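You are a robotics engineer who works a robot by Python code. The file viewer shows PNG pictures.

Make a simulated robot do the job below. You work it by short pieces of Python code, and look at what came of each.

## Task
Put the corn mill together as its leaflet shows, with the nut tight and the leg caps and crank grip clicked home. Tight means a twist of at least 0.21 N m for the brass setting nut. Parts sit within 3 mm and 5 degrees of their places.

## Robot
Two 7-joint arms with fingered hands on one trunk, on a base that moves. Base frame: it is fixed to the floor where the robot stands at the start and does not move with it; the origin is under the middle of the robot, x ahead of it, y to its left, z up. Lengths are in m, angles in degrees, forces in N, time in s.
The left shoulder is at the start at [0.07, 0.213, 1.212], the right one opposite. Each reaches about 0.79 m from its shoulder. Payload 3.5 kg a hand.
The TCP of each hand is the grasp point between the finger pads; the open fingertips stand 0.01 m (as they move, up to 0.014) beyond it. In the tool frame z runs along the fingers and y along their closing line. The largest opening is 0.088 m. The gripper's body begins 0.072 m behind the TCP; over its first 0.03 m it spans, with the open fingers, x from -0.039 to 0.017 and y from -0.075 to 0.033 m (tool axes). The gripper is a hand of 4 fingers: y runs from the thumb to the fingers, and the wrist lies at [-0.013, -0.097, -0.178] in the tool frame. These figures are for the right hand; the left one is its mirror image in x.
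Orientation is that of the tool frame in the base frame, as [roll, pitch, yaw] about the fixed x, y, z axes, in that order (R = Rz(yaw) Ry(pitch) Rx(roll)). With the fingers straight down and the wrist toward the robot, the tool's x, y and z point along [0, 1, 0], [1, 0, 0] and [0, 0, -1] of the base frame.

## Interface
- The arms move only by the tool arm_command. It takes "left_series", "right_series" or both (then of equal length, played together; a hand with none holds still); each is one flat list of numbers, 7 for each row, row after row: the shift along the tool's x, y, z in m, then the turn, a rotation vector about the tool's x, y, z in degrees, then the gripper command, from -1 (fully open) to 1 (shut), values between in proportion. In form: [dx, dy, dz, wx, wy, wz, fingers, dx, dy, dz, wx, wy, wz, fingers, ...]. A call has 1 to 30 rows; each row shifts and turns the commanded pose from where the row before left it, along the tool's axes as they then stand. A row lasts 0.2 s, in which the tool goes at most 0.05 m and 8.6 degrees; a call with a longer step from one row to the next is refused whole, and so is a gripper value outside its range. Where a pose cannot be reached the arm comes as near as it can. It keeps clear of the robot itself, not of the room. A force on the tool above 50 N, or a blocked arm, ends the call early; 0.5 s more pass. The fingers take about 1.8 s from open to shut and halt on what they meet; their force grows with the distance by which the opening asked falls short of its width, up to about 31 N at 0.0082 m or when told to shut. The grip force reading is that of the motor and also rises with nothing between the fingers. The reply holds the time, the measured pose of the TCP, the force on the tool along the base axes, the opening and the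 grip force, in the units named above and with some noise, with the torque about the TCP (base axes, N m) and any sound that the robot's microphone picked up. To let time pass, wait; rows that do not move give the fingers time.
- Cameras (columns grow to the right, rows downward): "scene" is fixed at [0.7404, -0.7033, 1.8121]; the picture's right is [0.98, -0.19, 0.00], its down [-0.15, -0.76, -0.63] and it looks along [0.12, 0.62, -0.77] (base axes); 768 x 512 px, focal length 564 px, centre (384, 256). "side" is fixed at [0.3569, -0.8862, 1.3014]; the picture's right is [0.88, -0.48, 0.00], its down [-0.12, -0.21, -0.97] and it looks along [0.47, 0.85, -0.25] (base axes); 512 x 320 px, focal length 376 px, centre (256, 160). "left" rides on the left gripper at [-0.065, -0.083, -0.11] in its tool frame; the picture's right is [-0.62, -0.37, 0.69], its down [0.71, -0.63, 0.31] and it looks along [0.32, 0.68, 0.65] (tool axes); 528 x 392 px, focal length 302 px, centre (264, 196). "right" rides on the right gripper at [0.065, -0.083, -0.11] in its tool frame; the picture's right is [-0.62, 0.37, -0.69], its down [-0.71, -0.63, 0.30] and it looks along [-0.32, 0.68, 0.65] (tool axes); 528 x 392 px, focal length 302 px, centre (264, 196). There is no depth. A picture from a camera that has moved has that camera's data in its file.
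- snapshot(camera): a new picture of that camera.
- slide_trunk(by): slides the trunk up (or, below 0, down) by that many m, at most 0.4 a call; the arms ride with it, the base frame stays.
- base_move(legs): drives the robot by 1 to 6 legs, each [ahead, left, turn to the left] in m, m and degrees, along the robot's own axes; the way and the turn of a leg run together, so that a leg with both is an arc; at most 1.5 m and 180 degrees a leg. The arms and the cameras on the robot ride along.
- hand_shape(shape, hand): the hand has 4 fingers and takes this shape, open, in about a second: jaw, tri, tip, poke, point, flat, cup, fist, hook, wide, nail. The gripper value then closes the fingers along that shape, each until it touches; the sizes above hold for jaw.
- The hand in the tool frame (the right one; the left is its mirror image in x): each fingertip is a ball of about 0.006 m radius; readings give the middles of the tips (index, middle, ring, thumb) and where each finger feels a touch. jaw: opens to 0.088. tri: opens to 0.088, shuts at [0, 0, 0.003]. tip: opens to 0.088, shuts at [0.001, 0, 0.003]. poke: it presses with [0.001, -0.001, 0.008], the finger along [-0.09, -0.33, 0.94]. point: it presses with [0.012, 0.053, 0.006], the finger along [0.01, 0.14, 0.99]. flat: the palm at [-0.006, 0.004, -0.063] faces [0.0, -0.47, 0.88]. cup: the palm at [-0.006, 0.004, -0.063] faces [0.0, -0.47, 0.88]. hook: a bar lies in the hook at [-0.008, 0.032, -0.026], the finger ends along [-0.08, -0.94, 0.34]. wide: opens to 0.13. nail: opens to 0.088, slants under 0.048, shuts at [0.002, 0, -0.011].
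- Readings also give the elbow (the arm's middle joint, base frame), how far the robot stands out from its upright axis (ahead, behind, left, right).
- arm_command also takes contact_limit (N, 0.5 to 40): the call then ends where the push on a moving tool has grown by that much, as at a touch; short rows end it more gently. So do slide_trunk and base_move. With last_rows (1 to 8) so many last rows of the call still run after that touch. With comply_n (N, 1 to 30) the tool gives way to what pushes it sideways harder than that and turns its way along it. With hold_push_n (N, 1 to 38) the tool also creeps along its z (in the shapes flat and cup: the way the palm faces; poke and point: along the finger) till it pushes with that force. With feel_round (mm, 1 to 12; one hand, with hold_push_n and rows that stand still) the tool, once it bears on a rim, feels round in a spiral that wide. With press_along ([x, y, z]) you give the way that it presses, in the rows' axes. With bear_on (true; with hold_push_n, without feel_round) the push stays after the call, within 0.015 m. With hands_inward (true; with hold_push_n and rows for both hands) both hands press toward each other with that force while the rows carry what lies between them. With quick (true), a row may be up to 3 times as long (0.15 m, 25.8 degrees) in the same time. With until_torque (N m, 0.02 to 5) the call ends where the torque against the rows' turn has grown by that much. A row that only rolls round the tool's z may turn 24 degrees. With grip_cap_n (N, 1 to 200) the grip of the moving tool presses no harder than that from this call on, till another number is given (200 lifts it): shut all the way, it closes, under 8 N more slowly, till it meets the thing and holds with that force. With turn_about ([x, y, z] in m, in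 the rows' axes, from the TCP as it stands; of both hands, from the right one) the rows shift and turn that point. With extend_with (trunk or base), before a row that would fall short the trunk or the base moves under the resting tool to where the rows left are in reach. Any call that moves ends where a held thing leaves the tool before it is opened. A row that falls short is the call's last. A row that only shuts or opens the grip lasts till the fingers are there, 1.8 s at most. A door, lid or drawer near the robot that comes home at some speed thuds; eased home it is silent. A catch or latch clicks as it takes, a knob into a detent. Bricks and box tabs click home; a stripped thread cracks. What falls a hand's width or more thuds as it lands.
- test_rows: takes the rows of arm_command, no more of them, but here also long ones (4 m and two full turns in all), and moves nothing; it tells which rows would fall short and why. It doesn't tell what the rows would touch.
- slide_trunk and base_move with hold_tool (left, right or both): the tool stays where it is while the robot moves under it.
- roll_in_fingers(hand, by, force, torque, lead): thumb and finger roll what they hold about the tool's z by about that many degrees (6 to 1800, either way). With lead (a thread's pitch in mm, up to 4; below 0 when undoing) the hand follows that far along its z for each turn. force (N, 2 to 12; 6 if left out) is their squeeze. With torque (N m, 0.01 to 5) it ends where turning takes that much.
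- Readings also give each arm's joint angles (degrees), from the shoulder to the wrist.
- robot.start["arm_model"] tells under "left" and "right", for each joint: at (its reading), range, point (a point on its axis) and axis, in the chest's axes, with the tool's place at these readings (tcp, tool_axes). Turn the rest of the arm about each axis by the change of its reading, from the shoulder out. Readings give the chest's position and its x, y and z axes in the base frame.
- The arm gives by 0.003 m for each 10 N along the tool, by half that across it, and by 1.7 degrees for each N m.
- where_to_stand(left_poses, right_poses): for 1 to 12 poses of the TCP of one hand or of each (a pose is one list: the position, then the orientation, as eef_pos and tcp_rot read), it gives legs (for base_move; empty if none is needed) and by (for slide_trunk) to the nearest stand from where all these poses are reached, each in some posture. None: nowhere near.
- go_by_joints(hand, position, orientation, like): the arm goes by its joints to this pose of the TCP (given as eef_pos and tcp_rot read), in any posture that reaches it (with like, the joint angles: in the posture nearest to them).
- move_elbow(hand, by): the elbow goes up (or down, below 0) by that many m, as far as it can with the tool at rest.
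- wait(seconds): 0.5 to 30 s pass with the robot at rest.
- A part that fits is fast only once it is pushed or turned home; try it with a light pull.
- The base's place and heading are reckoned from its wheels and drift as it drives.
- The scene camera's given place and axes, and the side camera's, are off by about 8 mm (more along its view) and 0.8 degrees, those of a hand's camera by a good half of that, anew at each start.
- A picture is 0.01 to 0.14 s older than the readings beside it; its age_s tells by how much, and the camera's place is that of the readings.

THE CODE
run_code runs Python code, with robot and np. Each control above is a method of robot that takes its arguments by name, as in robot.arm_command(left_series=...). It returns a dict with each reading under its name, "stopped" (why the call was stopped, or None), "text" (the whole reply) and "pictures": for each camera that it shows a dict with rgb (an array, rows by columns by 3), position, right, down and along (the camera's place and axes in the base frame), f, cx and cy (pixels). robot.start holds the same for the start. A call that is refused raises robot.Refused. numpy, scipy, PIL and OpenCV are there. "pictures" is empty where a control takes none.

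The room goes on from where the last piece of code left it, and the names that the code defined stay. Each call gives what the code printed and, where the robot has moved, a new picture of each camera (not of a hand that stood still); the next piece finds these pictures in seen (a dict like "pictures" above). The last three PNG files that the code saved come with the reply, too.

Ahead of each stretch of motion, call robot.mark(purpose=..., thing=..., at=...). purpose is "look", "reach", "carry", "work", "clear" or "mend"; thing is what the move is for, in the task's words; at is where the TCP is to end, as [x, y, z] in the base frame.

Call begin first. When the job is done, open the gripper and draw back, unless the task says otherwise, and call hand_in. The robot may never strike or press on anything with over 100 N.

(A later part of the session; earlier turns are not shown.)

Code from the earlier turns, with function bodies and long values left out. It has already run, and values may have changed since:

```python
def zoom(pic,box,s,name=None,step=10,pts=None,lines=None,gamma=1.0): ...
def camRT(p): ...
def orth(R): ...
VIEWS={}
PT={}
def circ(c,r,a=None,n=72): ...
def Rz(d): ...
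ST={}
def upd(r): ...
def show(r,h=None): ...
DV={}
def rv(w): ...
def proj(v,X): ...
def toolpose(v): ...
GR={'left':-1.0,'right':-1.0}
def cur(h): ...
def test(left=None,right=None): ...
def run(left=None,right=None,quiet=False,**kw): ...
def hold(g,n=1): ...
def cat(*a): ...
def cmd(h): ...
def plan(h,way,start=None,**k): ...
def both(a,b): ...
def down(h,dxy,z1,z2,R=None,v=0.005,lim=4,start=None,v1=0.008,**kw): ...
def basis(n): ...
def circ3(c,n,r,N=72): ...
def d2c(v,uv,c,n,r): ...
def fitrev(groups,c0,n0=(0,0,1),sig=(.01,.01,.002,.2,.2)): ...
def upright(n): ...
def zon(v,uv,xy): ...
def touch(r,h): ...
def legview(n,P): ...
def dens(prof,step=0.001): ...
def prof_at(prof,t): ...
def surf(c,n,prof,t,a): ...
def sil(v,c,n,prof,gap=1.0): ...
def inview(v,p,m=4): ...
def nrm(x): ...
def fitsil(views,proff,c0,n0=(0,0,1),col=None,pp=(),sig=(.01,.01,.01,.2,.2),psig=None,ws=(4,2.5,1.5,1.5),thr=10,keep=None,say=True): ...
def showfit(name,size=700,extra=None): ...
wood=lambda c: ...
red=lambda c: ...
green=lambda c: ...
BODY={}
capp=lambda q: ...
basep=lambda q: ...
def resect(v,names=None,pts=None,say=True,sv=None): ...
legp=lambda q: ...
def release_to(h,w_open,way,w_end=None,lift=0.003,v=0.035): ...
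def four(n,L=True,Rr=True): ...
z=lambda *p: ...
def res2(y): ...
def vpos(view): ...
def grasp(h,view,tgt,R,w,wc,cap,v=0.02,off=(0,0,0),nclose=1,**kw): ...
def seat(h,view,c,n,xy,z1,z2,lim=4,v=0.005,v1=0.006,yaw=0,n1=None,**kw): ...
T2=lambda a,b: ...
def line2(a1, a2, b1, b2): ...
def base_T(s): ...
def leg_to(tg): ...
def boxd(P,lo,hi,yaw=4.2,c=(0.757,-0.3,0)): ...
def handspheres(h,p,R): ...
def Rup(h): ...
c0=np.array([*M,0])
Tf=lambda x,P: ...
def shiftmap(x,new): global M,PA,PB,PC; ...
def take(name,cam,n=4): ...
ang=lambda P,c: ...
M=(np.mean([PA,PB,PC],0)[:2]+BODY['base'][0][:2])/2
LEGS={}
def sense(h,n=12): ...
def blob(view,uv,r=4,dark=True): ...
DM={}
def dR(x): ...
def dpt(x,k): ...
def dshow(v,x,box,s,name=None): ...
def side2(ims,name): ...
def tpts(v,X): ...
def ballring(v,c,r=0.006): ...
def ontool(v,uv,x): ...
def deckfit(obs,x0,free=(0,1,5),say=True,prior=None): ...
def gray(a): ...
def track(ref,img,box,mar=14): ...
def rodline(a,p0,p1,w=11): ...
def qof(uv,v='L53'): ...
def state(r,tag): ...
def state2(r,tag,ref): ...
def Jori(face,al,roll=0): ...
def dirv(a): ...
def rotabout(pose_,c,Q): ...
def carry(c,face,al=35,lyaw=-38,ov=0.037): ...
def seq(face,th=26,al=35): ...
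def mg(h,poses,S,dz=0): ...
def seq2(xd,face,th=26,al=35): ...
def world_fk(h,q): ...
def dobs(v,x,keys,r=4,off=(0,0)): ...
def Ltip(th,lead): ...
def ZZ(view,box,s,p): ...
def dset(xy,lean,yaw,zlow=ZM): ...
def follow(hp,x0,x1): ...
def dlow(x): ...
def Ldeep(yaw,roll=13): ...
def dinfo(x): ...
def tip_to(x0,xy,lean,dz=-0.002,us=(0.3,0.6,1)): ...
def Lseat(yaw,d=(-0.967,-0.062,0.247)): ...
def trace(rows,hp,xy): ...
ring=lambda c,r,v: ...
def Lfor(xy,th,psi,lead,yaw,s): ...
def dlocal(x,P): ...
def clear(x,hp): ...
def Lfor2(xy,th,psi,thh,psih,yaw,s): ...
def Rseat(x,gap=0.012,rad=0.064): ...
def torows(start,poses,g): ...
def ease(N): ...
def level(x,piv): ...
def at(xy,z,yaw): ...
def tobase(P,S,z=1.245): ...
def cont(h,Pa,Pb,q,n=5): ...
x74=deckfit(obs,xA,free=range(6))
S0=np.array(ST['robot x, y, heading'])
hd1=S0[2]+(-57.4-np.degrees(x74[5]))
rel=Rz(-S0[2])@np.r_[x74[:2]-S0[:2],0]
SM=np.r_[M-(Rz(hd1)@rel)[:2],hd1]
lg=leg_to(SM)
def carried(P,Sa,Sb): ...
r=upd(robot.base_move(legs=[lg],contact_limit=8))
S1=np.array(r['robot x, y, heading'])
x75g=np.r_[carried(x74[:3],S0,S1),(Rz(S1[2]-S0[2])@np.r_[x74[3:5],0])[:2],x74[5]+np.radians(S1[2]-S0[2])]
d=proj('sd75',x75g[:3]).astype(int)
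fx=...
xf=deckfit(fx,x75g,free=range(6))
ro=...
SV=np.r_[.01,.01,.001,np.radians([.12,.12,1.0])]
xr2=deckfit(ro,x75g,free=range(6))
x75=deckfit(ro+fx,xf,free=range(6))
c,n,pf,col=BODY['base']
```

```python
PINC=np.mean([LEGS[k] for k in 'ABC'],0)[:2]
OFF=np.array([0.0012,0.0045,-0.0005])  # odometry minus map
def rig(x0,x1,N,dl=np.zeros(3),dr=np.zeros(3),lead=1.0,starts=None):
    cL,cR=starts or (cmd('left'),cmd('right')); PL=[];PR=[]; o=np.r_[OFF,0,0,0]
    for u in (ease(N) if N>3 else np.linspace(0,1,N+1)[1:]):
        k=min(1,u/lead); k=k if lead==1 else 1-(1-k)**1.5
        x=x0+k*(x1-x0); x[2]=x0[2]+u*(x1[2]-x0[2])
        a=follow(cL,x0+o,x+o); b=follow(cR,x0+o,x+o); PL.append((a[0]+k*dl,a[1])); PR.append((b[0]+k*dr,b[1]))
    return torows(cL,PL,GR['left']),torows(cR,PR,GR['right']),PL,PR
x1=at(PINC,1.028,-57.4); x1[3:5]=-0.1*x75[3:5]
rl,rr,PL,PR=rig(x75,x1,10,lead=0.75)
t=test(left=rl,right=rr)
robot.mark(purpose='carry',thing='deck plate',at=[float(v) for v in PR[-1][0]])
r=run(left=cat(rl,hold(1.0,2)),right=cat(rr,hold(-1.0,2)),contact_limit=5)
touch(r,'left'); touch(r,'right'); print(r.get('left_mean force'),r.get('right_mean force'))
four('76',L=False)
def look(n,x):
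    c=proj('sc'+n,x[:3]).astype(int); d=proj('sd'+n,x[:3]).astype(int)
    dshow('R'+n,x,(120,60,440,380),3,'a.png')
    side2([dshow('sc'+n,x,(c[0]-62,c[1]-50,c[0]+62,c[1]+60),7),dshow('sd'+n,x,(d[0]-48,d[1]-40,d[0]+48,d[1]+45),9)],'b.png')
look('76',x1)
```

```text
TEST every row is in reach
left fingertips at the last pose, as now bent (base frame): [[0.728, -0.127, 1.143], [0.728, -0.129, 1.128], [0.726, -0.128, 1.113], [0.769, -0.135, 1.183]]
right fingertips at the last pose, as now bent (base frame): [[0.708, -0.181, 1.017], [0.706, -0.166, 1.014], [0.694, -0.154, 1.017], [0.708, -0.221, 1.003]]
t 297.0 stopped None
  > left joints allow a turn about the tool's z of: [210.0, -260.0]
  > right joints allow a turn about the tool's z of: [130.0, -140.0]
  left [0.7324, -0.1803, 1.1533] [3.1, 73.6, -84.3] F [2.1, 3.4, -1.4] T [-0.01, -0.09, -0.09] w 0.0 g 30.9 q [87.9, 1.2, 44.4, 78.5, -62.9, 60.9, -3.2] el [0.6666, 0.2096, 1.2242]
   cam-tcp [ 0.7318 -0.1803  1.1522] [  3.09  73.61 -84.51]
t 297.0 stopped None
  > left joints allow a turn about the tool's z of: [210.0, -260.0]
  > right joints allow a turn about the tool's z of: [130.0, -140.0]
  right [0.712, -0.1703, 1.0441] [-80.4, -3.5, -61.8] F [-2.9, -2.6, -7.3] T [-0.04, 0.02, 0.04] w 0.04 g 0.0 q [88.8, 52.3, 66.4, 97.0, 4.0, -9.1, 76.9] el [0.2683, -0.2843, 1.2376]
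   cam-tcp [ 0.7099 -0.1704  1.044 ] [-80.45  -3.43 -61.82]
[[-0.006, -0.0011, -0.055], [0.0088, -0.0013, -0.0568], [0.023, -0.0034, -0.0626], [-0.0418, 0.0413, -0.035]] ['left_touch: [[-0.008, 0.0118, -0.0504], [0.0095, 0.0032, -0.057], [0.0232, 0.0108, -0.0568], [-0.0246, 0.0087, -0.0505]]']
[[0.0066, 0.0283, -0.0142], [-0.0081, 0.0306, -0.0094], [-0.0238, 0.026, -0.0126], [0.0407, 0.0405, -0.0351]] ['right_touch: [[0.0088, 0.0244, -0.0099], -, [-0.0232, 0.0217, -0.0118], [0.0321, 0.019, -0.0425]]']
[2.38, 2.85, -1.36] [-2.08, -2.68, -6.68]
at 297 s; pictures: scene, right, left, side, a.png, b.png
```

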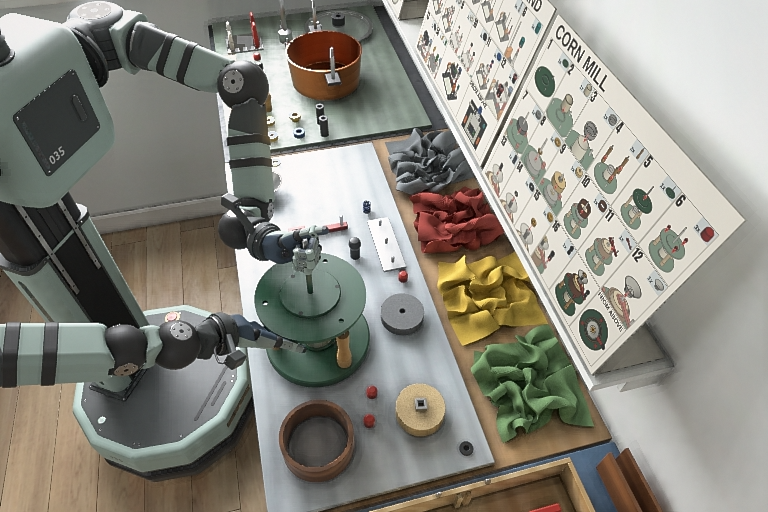

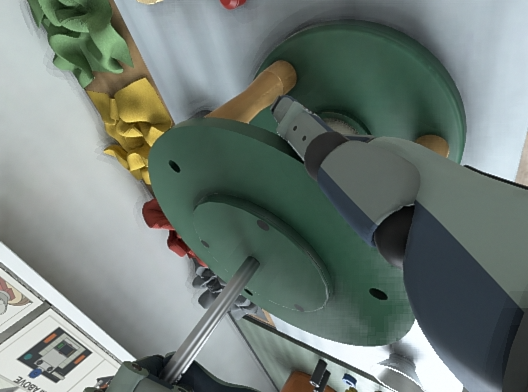

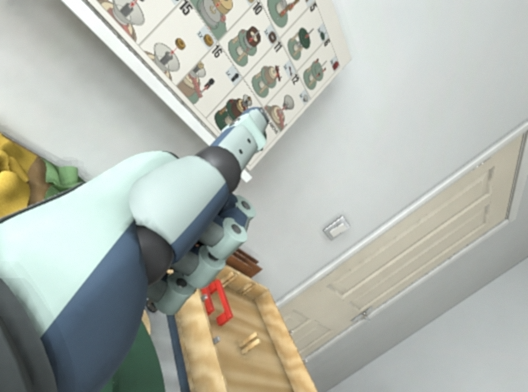

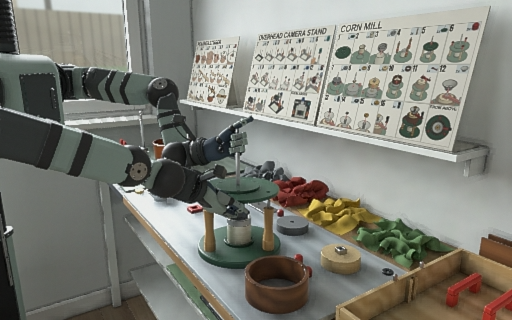

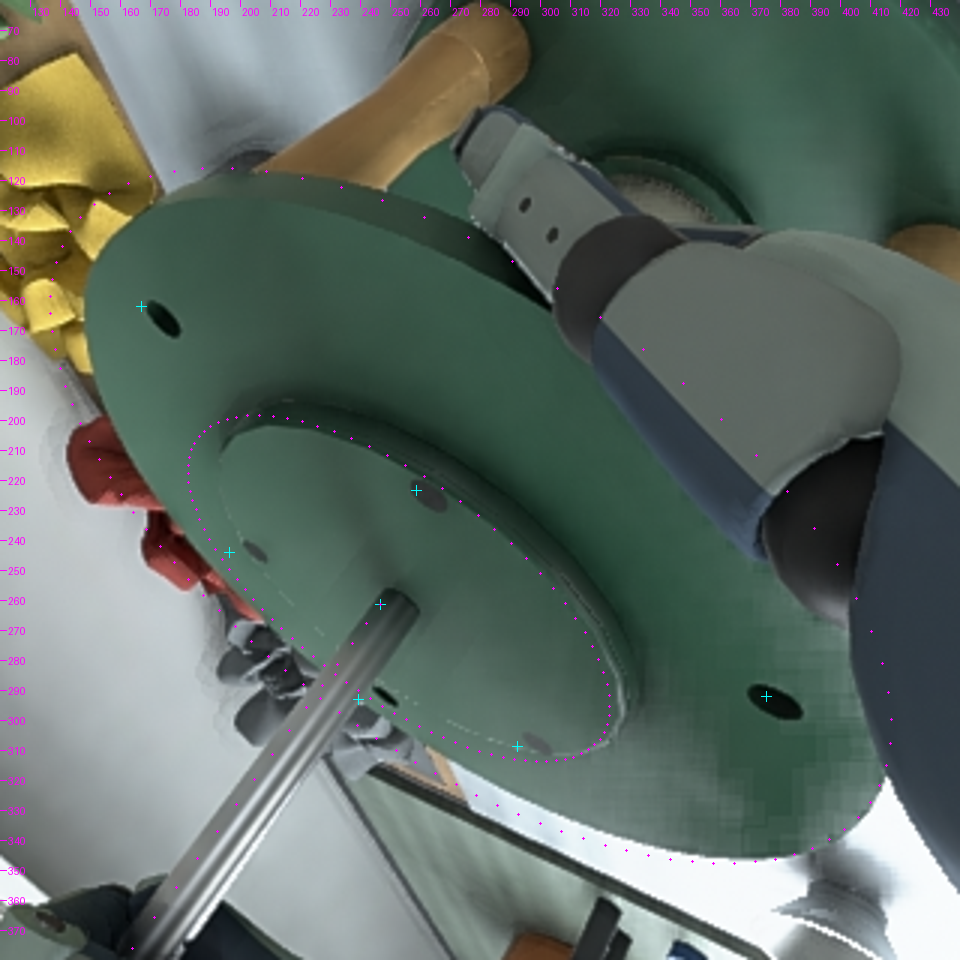

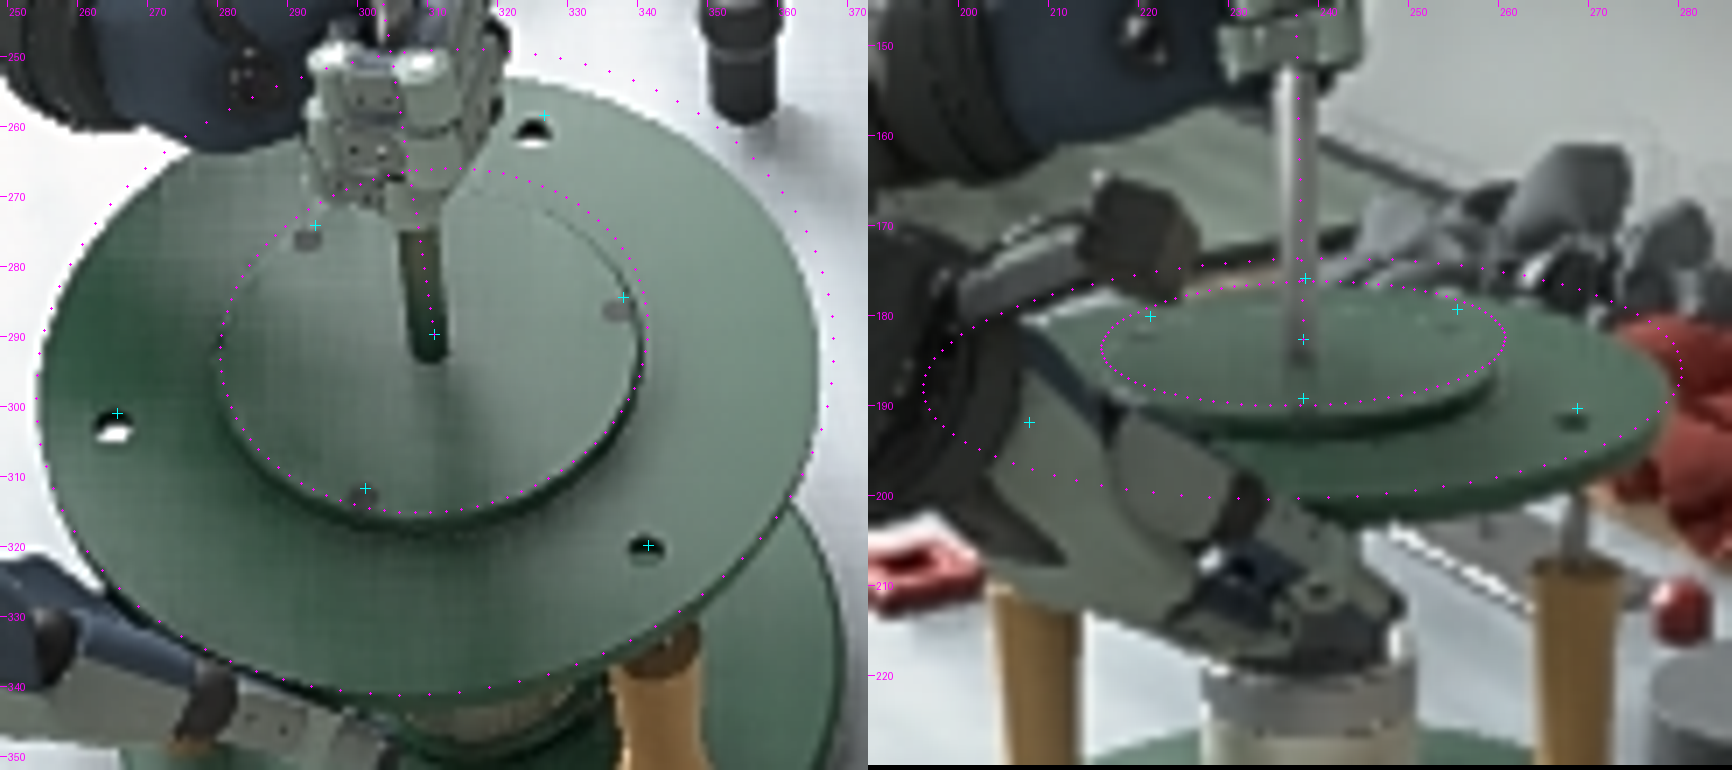

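```python
fx=[('sc76','h3',(265.1,302.9)),('sc76','h2',blob('sc76',(341.4,320.6),4)),('sc76','h1',(325.1,261.0)),('sc76','s3',blob('sc76',(292.7,276.3),3)),('sc76','s2',blob('sc76',(336.9,286.4),3)),('sc76','s1',(300.6,312.9)),
('sd76','h2',blob('sd76',(268.3,191.8),3)),('sd76','s2',(254.2,180.9)),('sd76','s3',(220.3,182.3))]
print(fx)
xf=deckfit(fx,x1,free=range(6))
ro=[('R76','h2',blob('R76',(174.5,166),8)),('R76','h3',blob('R76',(378.5,294),10)),('R76','s1',(263,225)),('R76','s2',blob('R76',(205,243.5),5)),('R76','s3',blob('R76',(298.5,307.7),6)),('R76','h1',(248,292))]
_r=resect
def resect2(v,d0,names=None,pts=None,sv=None,say=True):
    """resect round a prior offset d0"""
    V=VIEWS[v]; R,t=camRT(V) if 'RT0' not in V else V['RT0']; V['RT0']=(R,t); V['RT']=(orth(rv(d0[3:])@R),t+d0[:3]); resect(v,names,pts,say,sv)
D0=np.r_[-0.0013,-0.0042,0.0005,0,0,0]
resect2('R76',D0,['base'],sv=np.r_[.002,.002,.001,np.radians([.15,.15,.3])])
xr=deckfit(ro,xf,free=range(6))
x76=deckfit(ro+fx,xf,free=range(6))
for k,l in(('h1','A'),('h3','B'),('h2','C')): print(k,dpt(x76,k)-LEGS[l],dpt(xf,k)-LEGS[l],dpt(xr,k)-LEGS[l])
dinfo(x76)
look('76',x76)
side2([zoom(VIEWS['sd76'],(255,183,282,215),24,pts=[proj('sd76',LEGS['C']),proj('sd76',dpt(x76,'h2'))]),zoom(VIEWS['sd75'],(255,183,282,215),24,pts=[proj('sd76',LEGS['C'])])],'c.png')
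```

```text
[('sc76', 'h3', (265.1, 302.9)), ('sc76', 'h2', array([341.3603, 320.2397])), ('sc76', 'h1', (325.1, 261.0)), ('sc76', 's3', array([292.9307, 276.3518])), ('sc76', 's2', array([338.3903, 285.9638])), ('sc76', 's1', (300.6, 312.9)), ('sd76', 'h2', array([268.3052, 191.95  ])), ('sd76', 's2', (254.2, 180.9)), ('sd76', 's3', (220.3, 182.3))]
deck [ 0.7335 -0.1343  1.0237] lean [0.53 1.81] yaw -56.22 [('sc76', 'h3', [0.1, 0.0]), ('sc76', 'h2', [0.0, 0.2]), ('sc76', 'h1', [0.2, -0.2]), ('sc76', 's3', [0.1, -0.1]), ('sc76', 's2', [-1.2, -0.0]), ('sc76', 's1', [0.3, -0.1]), ('sd76', 'h2', [0.1, -0.3]), ('sd76', 's2', [0.4, 0.5]), ('sd76', 's3', [0.3, 0.1])]
R76 dv [1.1 0.5 0.7] [ 0.02 -0.06 -0.05] {'base': (90, 0.16)}
deck [ 0.7337 -0.1342  1.0256] lean [1.46 1.39] yaw -55.94 [('R76', 'h2', [0.1, -0.9]), ('R76', 'h3', [0.1, -0.5]), ('R76', 's1', [-0.1, 0.8]), ('R76', 's2', [0.1, 0.7]), ('R76', 's3', [-0.5, -0.0]), ('R76', 'h1', [0.4, -0.1])]
deck [ 0.7334 -0.135   1.025 ] lean [1.31 1.82] yaw -56.04 [('R76', 'h2', [0.0, -2.0]), ('R76', 'h3', [1.1, -2.2]), ('R76', 's1', [0.5, -0.4]), ('R76', 's2', [0.4, -0.4]), ('R76', 's3', [0.3, -1.7]), ('R76', 'h1', [0.9, -1.6]), ('sc76', 'h3', [-0.1, -0.3]), ('sc76', 'h2', [0.1, 0.2]), ('sc76', 'h1', [-0.0, -0.2]), ('sc76', 's3', [-0.1, -0.4]), ('sc76', 's2', [-1.2, -0.0]), ('sc76', 's1', [0.3, -0.3]), ('sd76', 'h2', [0.3, -0.5]), ('sd76', 's2', [0.5, 0.3]), ('sd76', 's3', [0.3, -0.5])]
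h1 [-0.004  -0.0001  0.0174] [-0.0037  0.0004  0.0165] [-0.0039  0.0007  0.0184]
h3 [-0.0018 -0.0016  0.0233] [-0.0018 -0.0007  0.0208] [-0.0016 -0.001   0.0241]
h2 [0.0005 0.0001 0.0211] [0.0004 0.0006 0.0204] [0.0009 0.0009 0.0211]
tilt 2.2 toward 54 lowest z 1.0132 top in tool [-0.0207  0.0066 -0.0454] dir [-0.9669  0.0396  0.2522]
at 297 s; pictures: a.png, b.png, c.png
```

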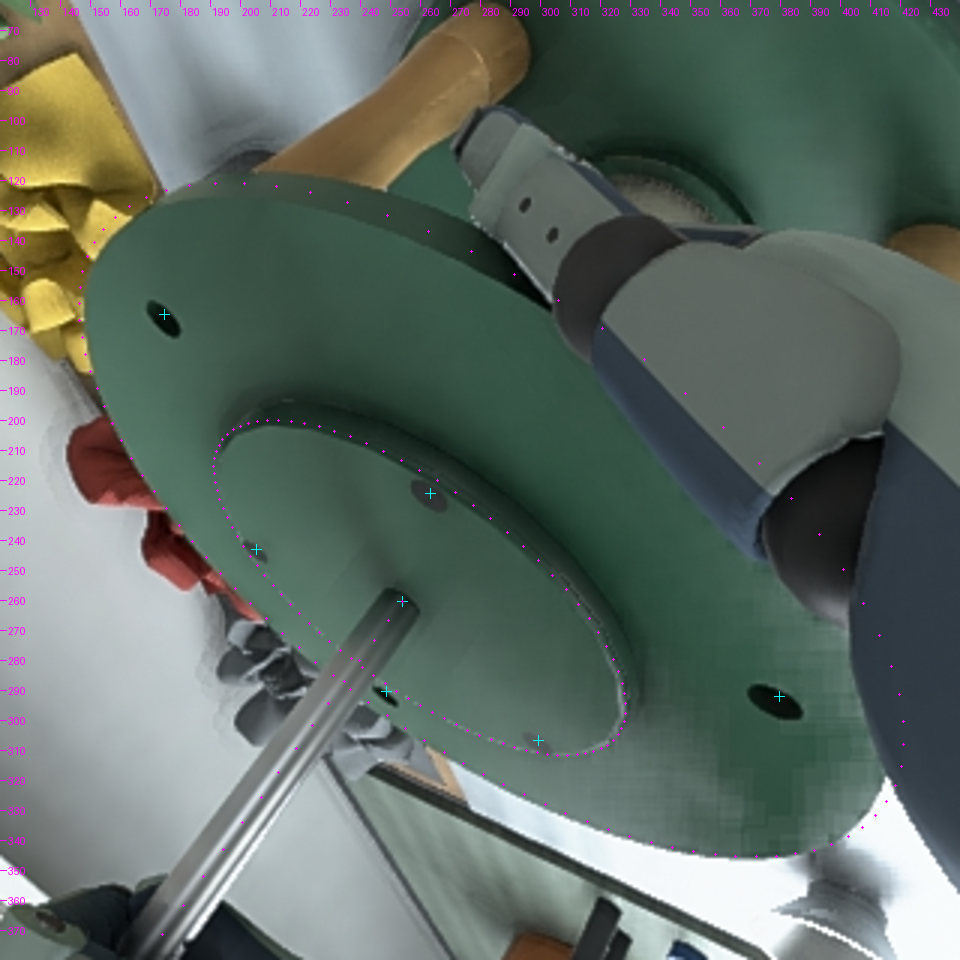

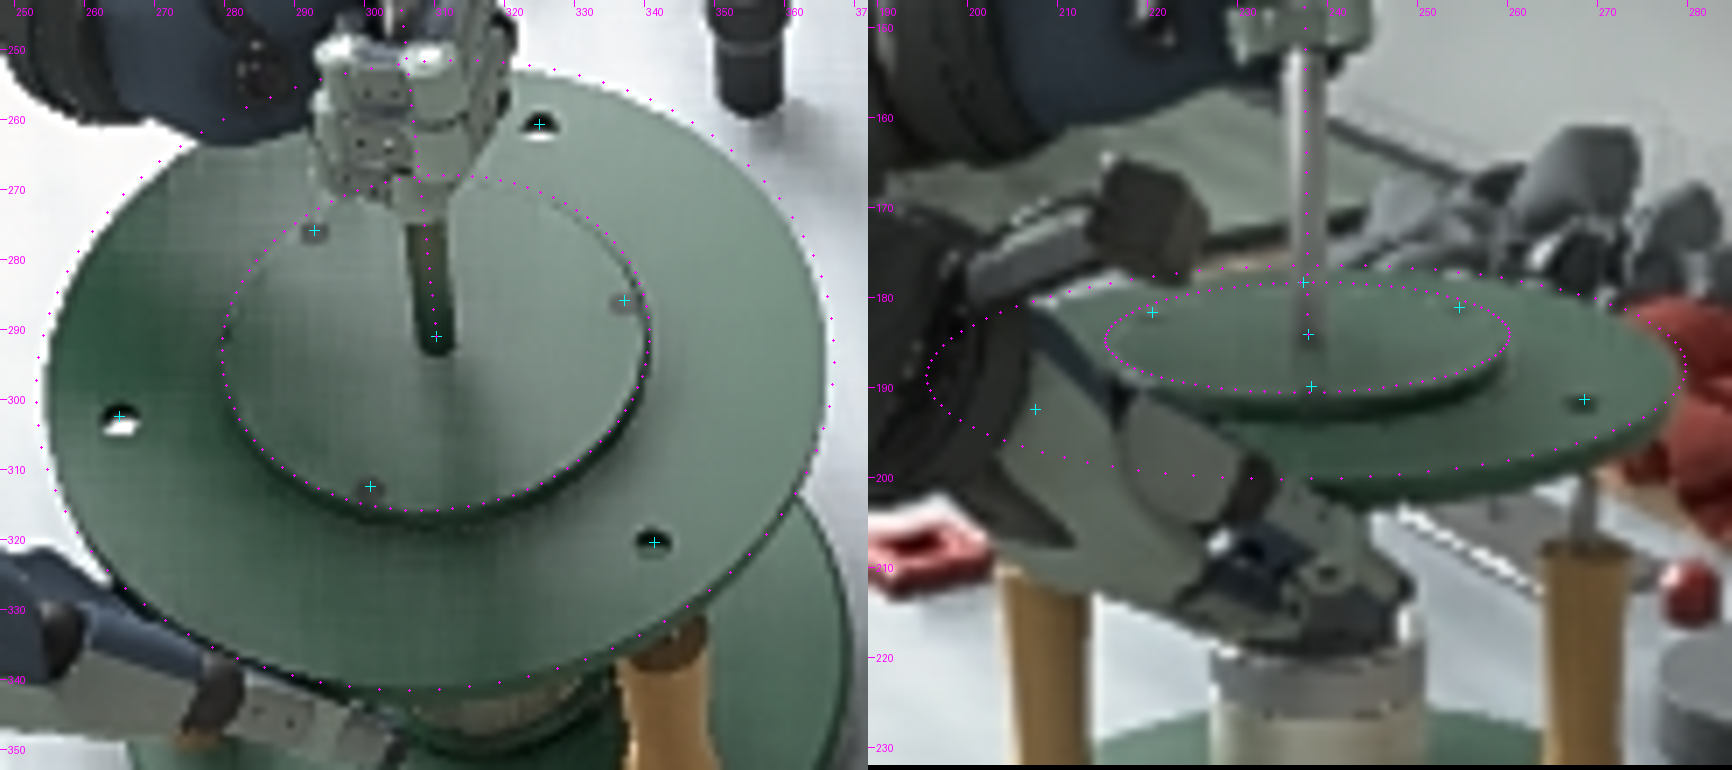

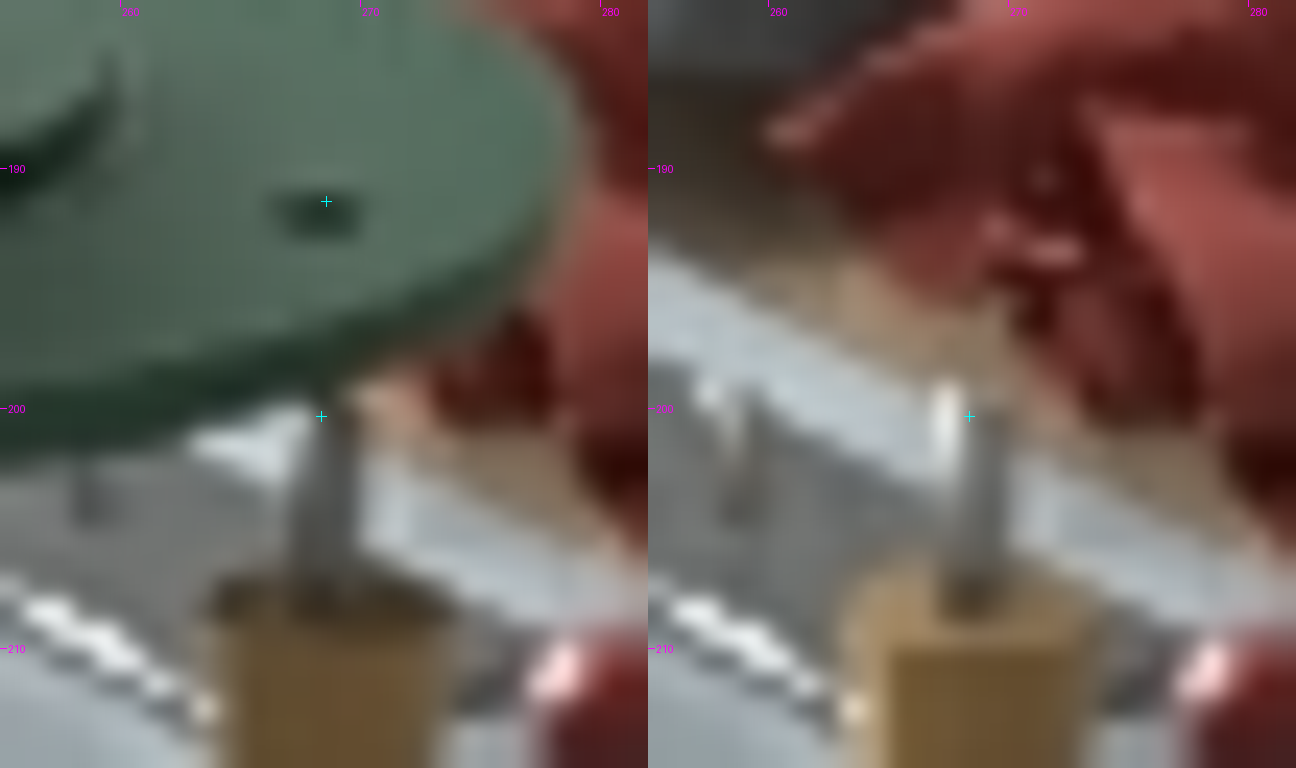

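```python
xm=np.r_[0.7335,-0.1344,1.0248,np.radians([1.1,1.7,-56.07])]
x1=np.r_[PINC+[0.0002,0.0001],1.0205,np.radians([0.5,0.7,-57.4])]
st=(cmd('left'),cmd('right'))
rl1,rr1,PL,PR=rig(xm,x1,3,dl=np.array([0,0,-0.001]),starts=st)
x2=x1.copy(); x2[2]=0.9945
rl2,rr2,PL,PR=rig(x1,x2,13,starts=(PL[-1],PR[-1]))
robot.mark(purpose='carry',thing='deck plate',at=[float(v) for v in PR[-1][0]])
r=run(left=cat(rl1,rl2),right=cat(rr1,rr2),contact_limit=3.5)
touch(r,'left'); touch(r,'right')
four('77',L=False); x=x2.copy(); x[2]=xm[2]+cur('right')[0][2]-toolpose('R76')[0][2]; print(x); look('77',x)
```

```text
t 299.1 stopped stopped in row 8 (left hand): the force on the tool changed by as much as was asked; the commanded pose now lies on the row's line, as far along as the tool got
  > left joints allow a turn about the tool's z of: [120.0, -210.0]
  > right joints allow a turn about the tool's z of: [120.0, -140.0]
  > stopped in row 8 (left hand): the force on the tool changed by as much as was asked; the commanded pose now lies on the row's line, as far along as the tool got
  left [0.7303, -0.183, 1.1437] [4.0, 74.5, -84.8] F [0.9, 1.9, -0.8] T [-0.01, -0.07, -0.05] w 0.0 g 31.3 q [87.2, 1.3, 44.1, 77.6, -61.4, 59.0, -1.8] el [0.6684, 0.211, 1.2181]
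   cam-tcp [ 0.7321 -0.182   1.1441] [  4.2   74.51 -84.55]
t 299.1 stopped stopped in row 8 (left hand): the force on the tool changed by as much as was asked; the commanded pose now lies on the row's line, as far along as the tool got
  > left joints allow a turn about the tool's z of: [120.0, -210.0]
  > right joints allow a turn about the tool's z of: [120.0, -140.0]
  > stopped in row 8 (left hand): the force on the tool changed by as much as was asked; the commanded pose now lies on the row's line, as far along as the tool got
  right [0.7106, -0.1688, 1.0347] [-79.0, -2.6, -63.5] F [-0.9, -1.4, -4.6] T [0.06, -0.01, -0.06] w 0.0398 g 0.0 q [86.3, 52.1, 66.4, 96.7, 1.0, -7.8, 77.1] el [0.2675, -0.2866, 1.2313]
   cam-tcp [ 0.7116 -0.1696  1.0339] [-78.97  -2.53 -63.41]
[[-0.006, -0.0011, -0.055], [0.0088, -0.0013, -0.0568], [0.023, -0.0034, -0.0626], [-0.0412, 0.0411, -0.0351]] ['left_touch: [[-0.0089, 0.0114, -0.049], [0.0086, 0.0029, -0.0566], [0.0229, 0.0114, -0.0561], [-0.0248, 0.009, -0.051]]']
[[0.0071, 0.027, -0.0137], [-0.0081, 0.0306, -0.0094], [-0.0238, 0.026, -0.0126], [0.0407, 0.0405, -0.0351]] ['right_touch: [[0.0087, 0.0228, -0.0098], -, [-0.0229, 0.0216, -0.0117], [0.0322, 0.017, -0.0422]]']
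[ 0.7354 -0.1343  1.0147  0.0087  0.0122 -1.0018]
at 299 s; pictures: scene, right, left, side, a.png, b.png
```

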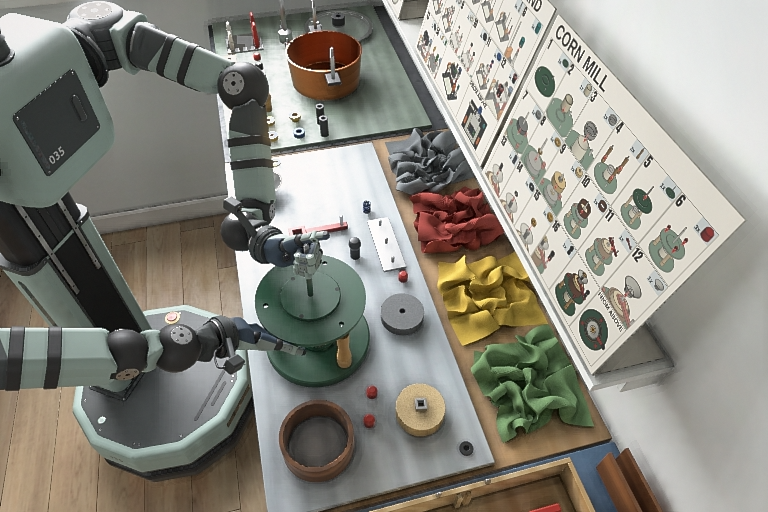

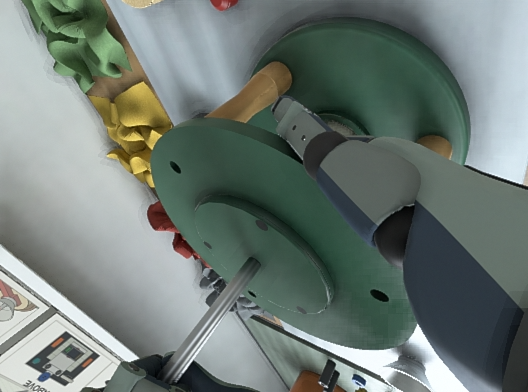

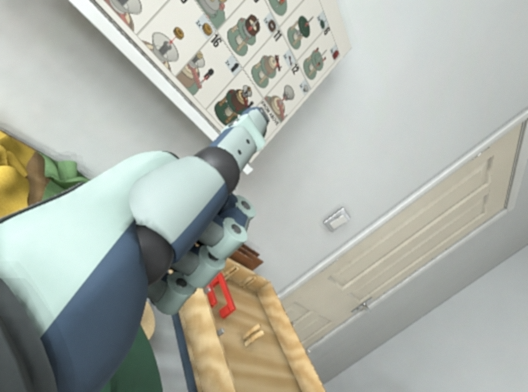

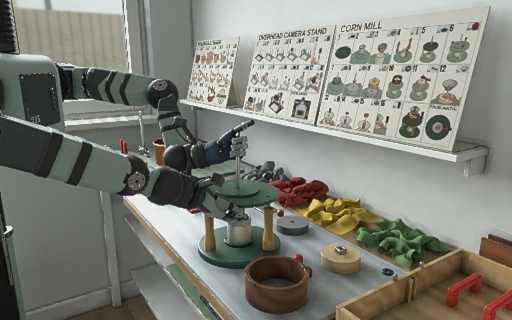

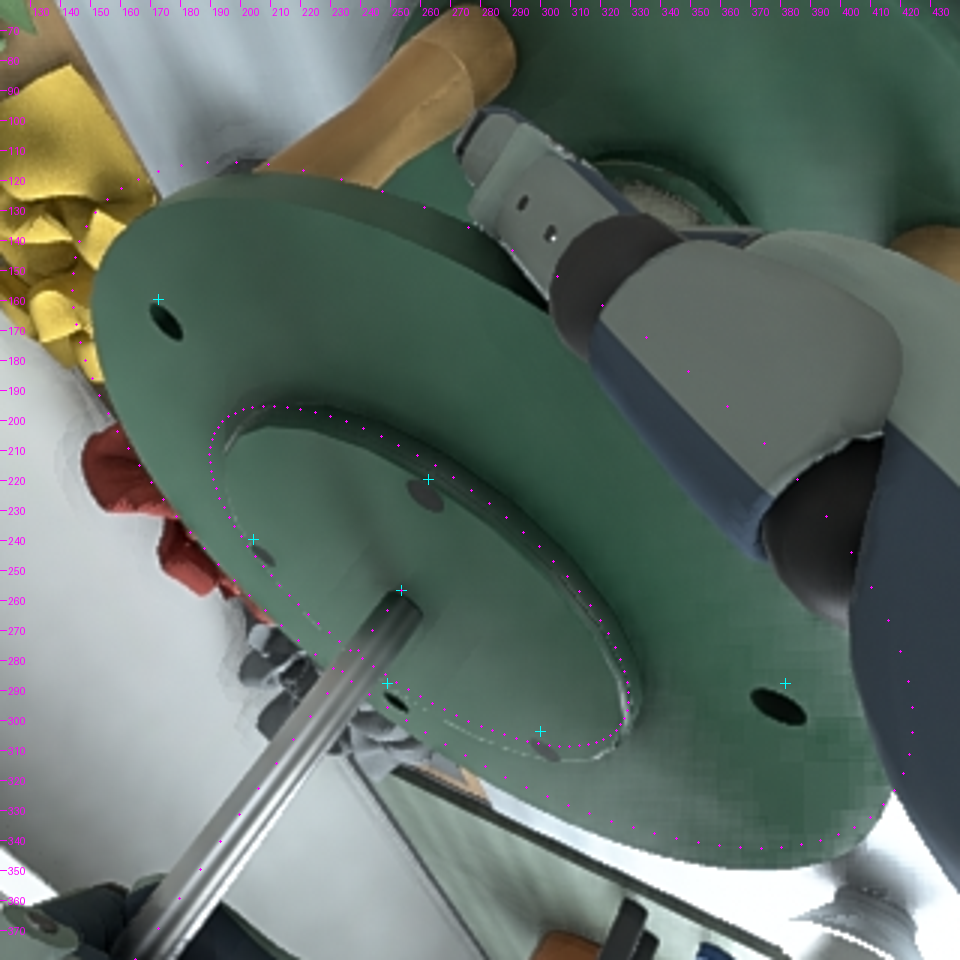

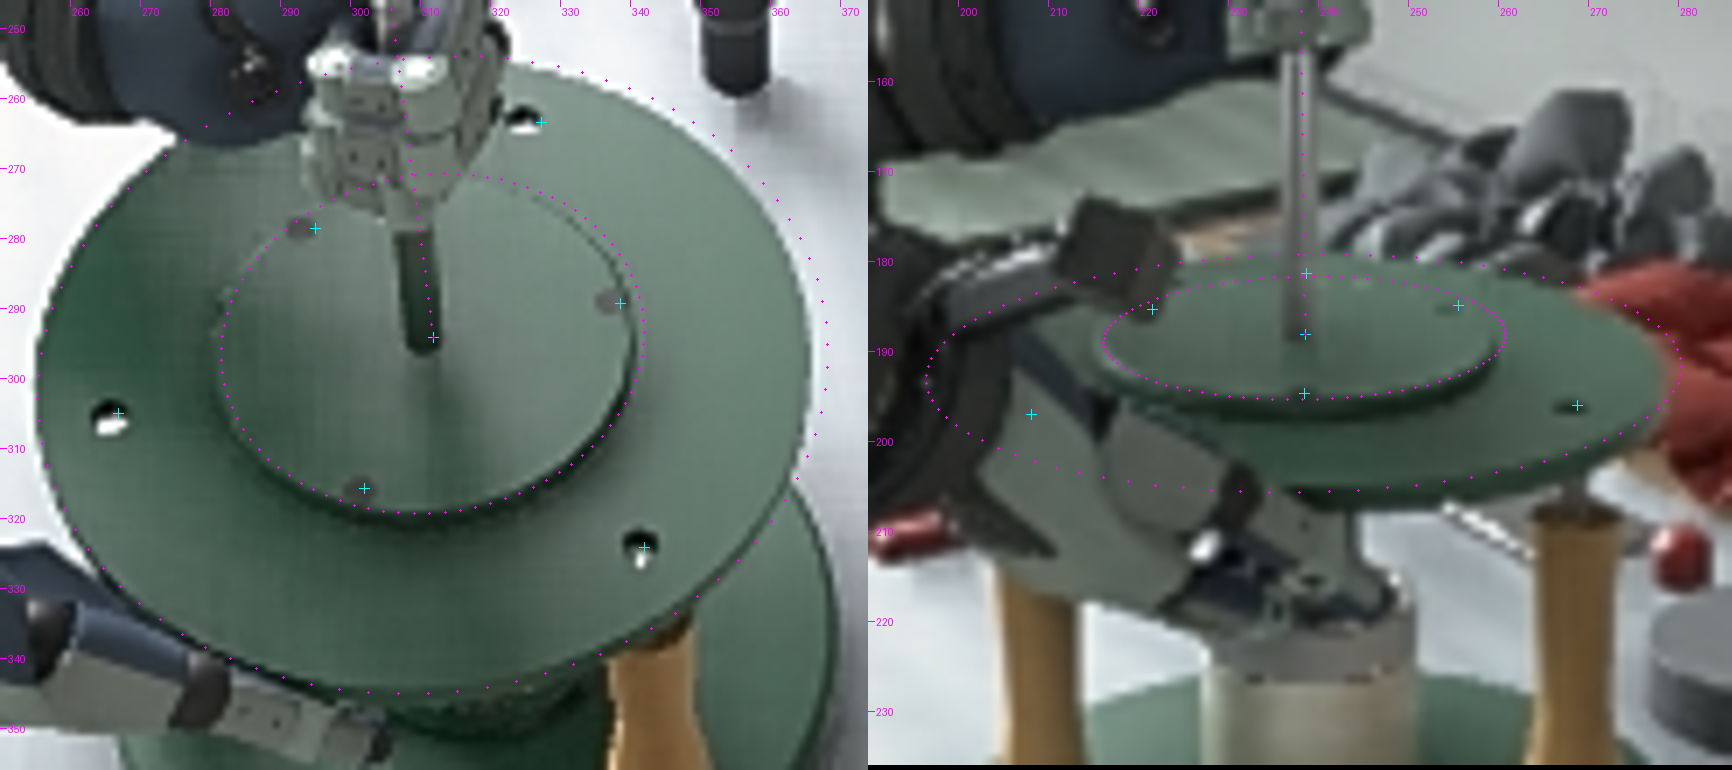

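```python
def fit77(n,fx,ro,x0):
    xf=deckfit(fx,x0,free=range(6))
    resect2('R'+n,D0,['base'],sv=np.r_[.002,.002,.001,np.radians([.15,.15,.3])])
    xr=deckfit(ro,xf,free=range(6))
    for k,l in(('h1','A'),('h3','B'),('h2','C')): print(k,l,np.round((dpt(xf,k)-LEGS[l])*1e3,1),np.round((dpt(xr,k)-LEGS[l])*1e3,1))
    return xf,xr
b=(250,246);s=7
fx=[('sc77','h3',ZZ(0,b,s,(110,417))),('sc77','h2',ZZ(0,b,s,(640,546))),('sc77','h1',ZZ(0,b,s,(522,120))),('sc77','s3',ZZ(0,b,s,(300,227))),('sc77','s2',ZZ(0,b,s,(609,301))),('sc77','s1',ZZ(0,b,s,(358,491))),
('sd77','h2',blob('sd77',(268.0,196.2),3)),('sd77','s2',(254.2,185.3))]
ro=[('R77','h2',blob('R77',(175.5,167),8)),('R77','h3',blob('R77',(379.5,295.5),10)),('R77','s1',(262,225)),('R77','s2',(207.7,245.3)),('R77','s3',(301.7,310)),('R77','h1',(252,293.7))]
xf,xr=fit77('77',fx,ro,x); dinfo(xr)
hpR=toolpose('R77'); hpR=(hpR[0]-OFF,hpR[1]); print(clear(xr,hpR))
ims=[]
for k,l in(('h1','A'),('h3','B'),('h2','C')):
    c=proj('sc77',dpt(xf,k)).astype(int); ims.append(zoom(VIEWS['sc77'],(c[0]-9,c[1]-9,c[0]+9,c[1]+9),28,pts=[proj('sc77',LEGS[l]),proj('sc77',dpt(xf,k))],lines=[proj('sc77',circ(dpt(xf,k),.0048,n=24))]))
side2(ims,'a.png')
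```

```text
deck [ 0.7327 -0.1339  1.0149] lean [ 1.69 -0.03] yaw -55.76 [('sc77', 'h3', [-0.3, -0.0]), ('sc77', 'h2', [-0.0, -0.1]), ('sc77', 'h1', [0.1, -0.1]), ('sc77', 's3', [0.0, 0.3]), ('sc77', 's2', [-0.0, -0.0]), ('sc77', 's1', [0.1, -0.1]), ('sd77', 'h2', [0.1, 0.2]), ('sd77', 's2', [0.1, -0.1])]
R77 dv [-0.6 -0.   0.9] [ 0.02 -0.    0.04] {'base': (83, 0.14)}
deck [ 0.7332 -0.1337  1.0173] lean [ 1.8  -0.06] yaw -55.56 [('R77', 'h2', [0.2, -0.7]), ('R77', 'h3', [0.2, -0.6]), ('R77', 's1', [-0.3, 1.0]), ('R77', 's2', [0.0, 0.2]), ('R77', 's3', [-0.5, 0.2]), ('R77', 'h1', [0.3, -0.0])]
h1 A [-5.1  1.2  9.3] [-4.8  1.4 11.6]
h3 B [-2.5 -0.9 13.5] [-1.9 -1.1 16. ]
h2 C [0.1 1.4 8.6] [ 0.9  1.7 10.8]
tilt 1.8 toward -2 lowest z 1.0062 top in tool [-0.0217  0.0085 -0.0448] dir [-0.9621  0.05    0.2681]
{'it': 0, 'mt': 5, 'rt': 1, 'th': 15, 'thip': 2, 'thk': 1, 'ipip': 28, 'mpip': 32, 'rpip': 30, 'imcp': 5, 'rmcp': 7, 'palm': 4, 'palmr': 2}
at 299 s; pictures: a.png
```

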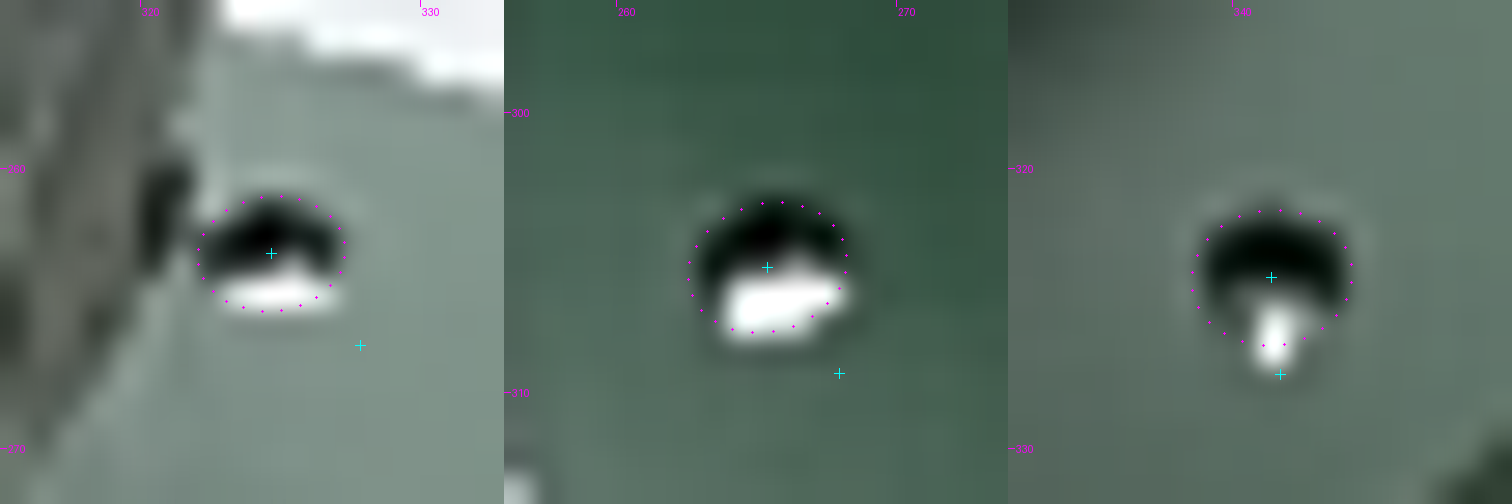

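```python
xm=np.r_[0.7329,-0.1338,1.0155,np.radians([1.75,0,-55.67])]
x1=xm.copy(); x1[2]+=0.003
x2=x1.copy(); x2[:2]=PINC+[0.0006,0.0001]; x2[5]=np.radians(-57.7); x2[2]+=0.0005
st=(cmd('left'),cmd('right')); print(st[0][0]-cur('left')[0],st[1][0]-cur('right')[0])
rl1,rr1,PL,PR=rig(xm,x1,1,dl=np.array([0,0,-0.001]),starts=st)
rl2,rr2,PL,PR=rig(x1,x2,3,starts=(PL[-1],PR[-1]))
robot.mark(purpose='carry',thing='deck plate',at=[float(v) for v in PR[-1][0]])
r=run(left=cat(rl1,rl2,hold(1.0,2)),right=cat(rr1,rr2,hold(-1.0,2)))
touch(r,'left'); touch(r,'right'); print(r.get('left_mean force'),r.get('right_mean force'))
four('78',L=False); look('78',x2)
```

```text
[-0.0016 -0.0018 -0.0006] [0.0007 0.0006 0.0015]
t 300.8 stopped None
  > left joints allow a turn about the tool's z of: [100.0, -190.0]
  > right joints allow a turn about the tool's z of: [140.0, -140.0]
  left [0.7317, -0.1833, 1.1461] [5.5, 75.0, -85.2] F [1.3, 2.7, 0.1] T [0.0, -0.08, -0.04] w 0.0 g 30.9 q [88.0, 2.4, 44.1, 78.2, -59.9, 56.4, -0.3] el [0.6669, 0.2193, 1.2218]
   cam-tcp [ 0.7315 -0.183   1.1459] [  5.89  74.71 -84.99]
t 300.8 stopped None
  > left joints allow a turn about the tool's z of: [100.0, -190.0]
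  > right joints allow a turn about the tool's z of: [140.0, -140.0]
  right [0.7125, -0.1701, 1.0369] [-79.1, -2.7, -65.3] F [-2.5, -3.2, -6.2] T [0.04, 0.0, 0.04] w 0.0396 g 0.0 q [86.5, 52.3, 66.6, 98.1, 1.1, -4.9, 77.9] el [0.2657, -0.2845, 1.231]
   cam-tcp [ 0.7109 -0.1697  1.0359] [-79.09  -2.61 -65.24]
[[-0.006, -0.0011, -0.055], [0.0088, -0.0013, -0.0568], [0.023, -0.0034, -0.0626], [-0.0355, 0.0433, -0.0361]] ['left_touch: [[-0.0095, 0.0126, -0.0502], [0.0091, 0.003, -0.0569], [0.0233, 0.0113, -0.0572], [-0.0228, 0.0102, -0.0522]]']
[[0.0069, 0.0281, -0.0145], [-0.0081, 0.0306, -0.0094], [-0.0238, 0.026, -0.0126], [0.0418, 0.0407, -0.0351]] ['right_touch: [[0.0094, 0.0234, -0.0091], -, [-0.0236, 0.0221, -0.0111], [0.0325, 0.0183, -0.0418]]']
[1.95, 3.25, -1.37] [-2.05, -3.25, -6.38]
at 301 s; pictures: scene, side, a.png, b.png
```

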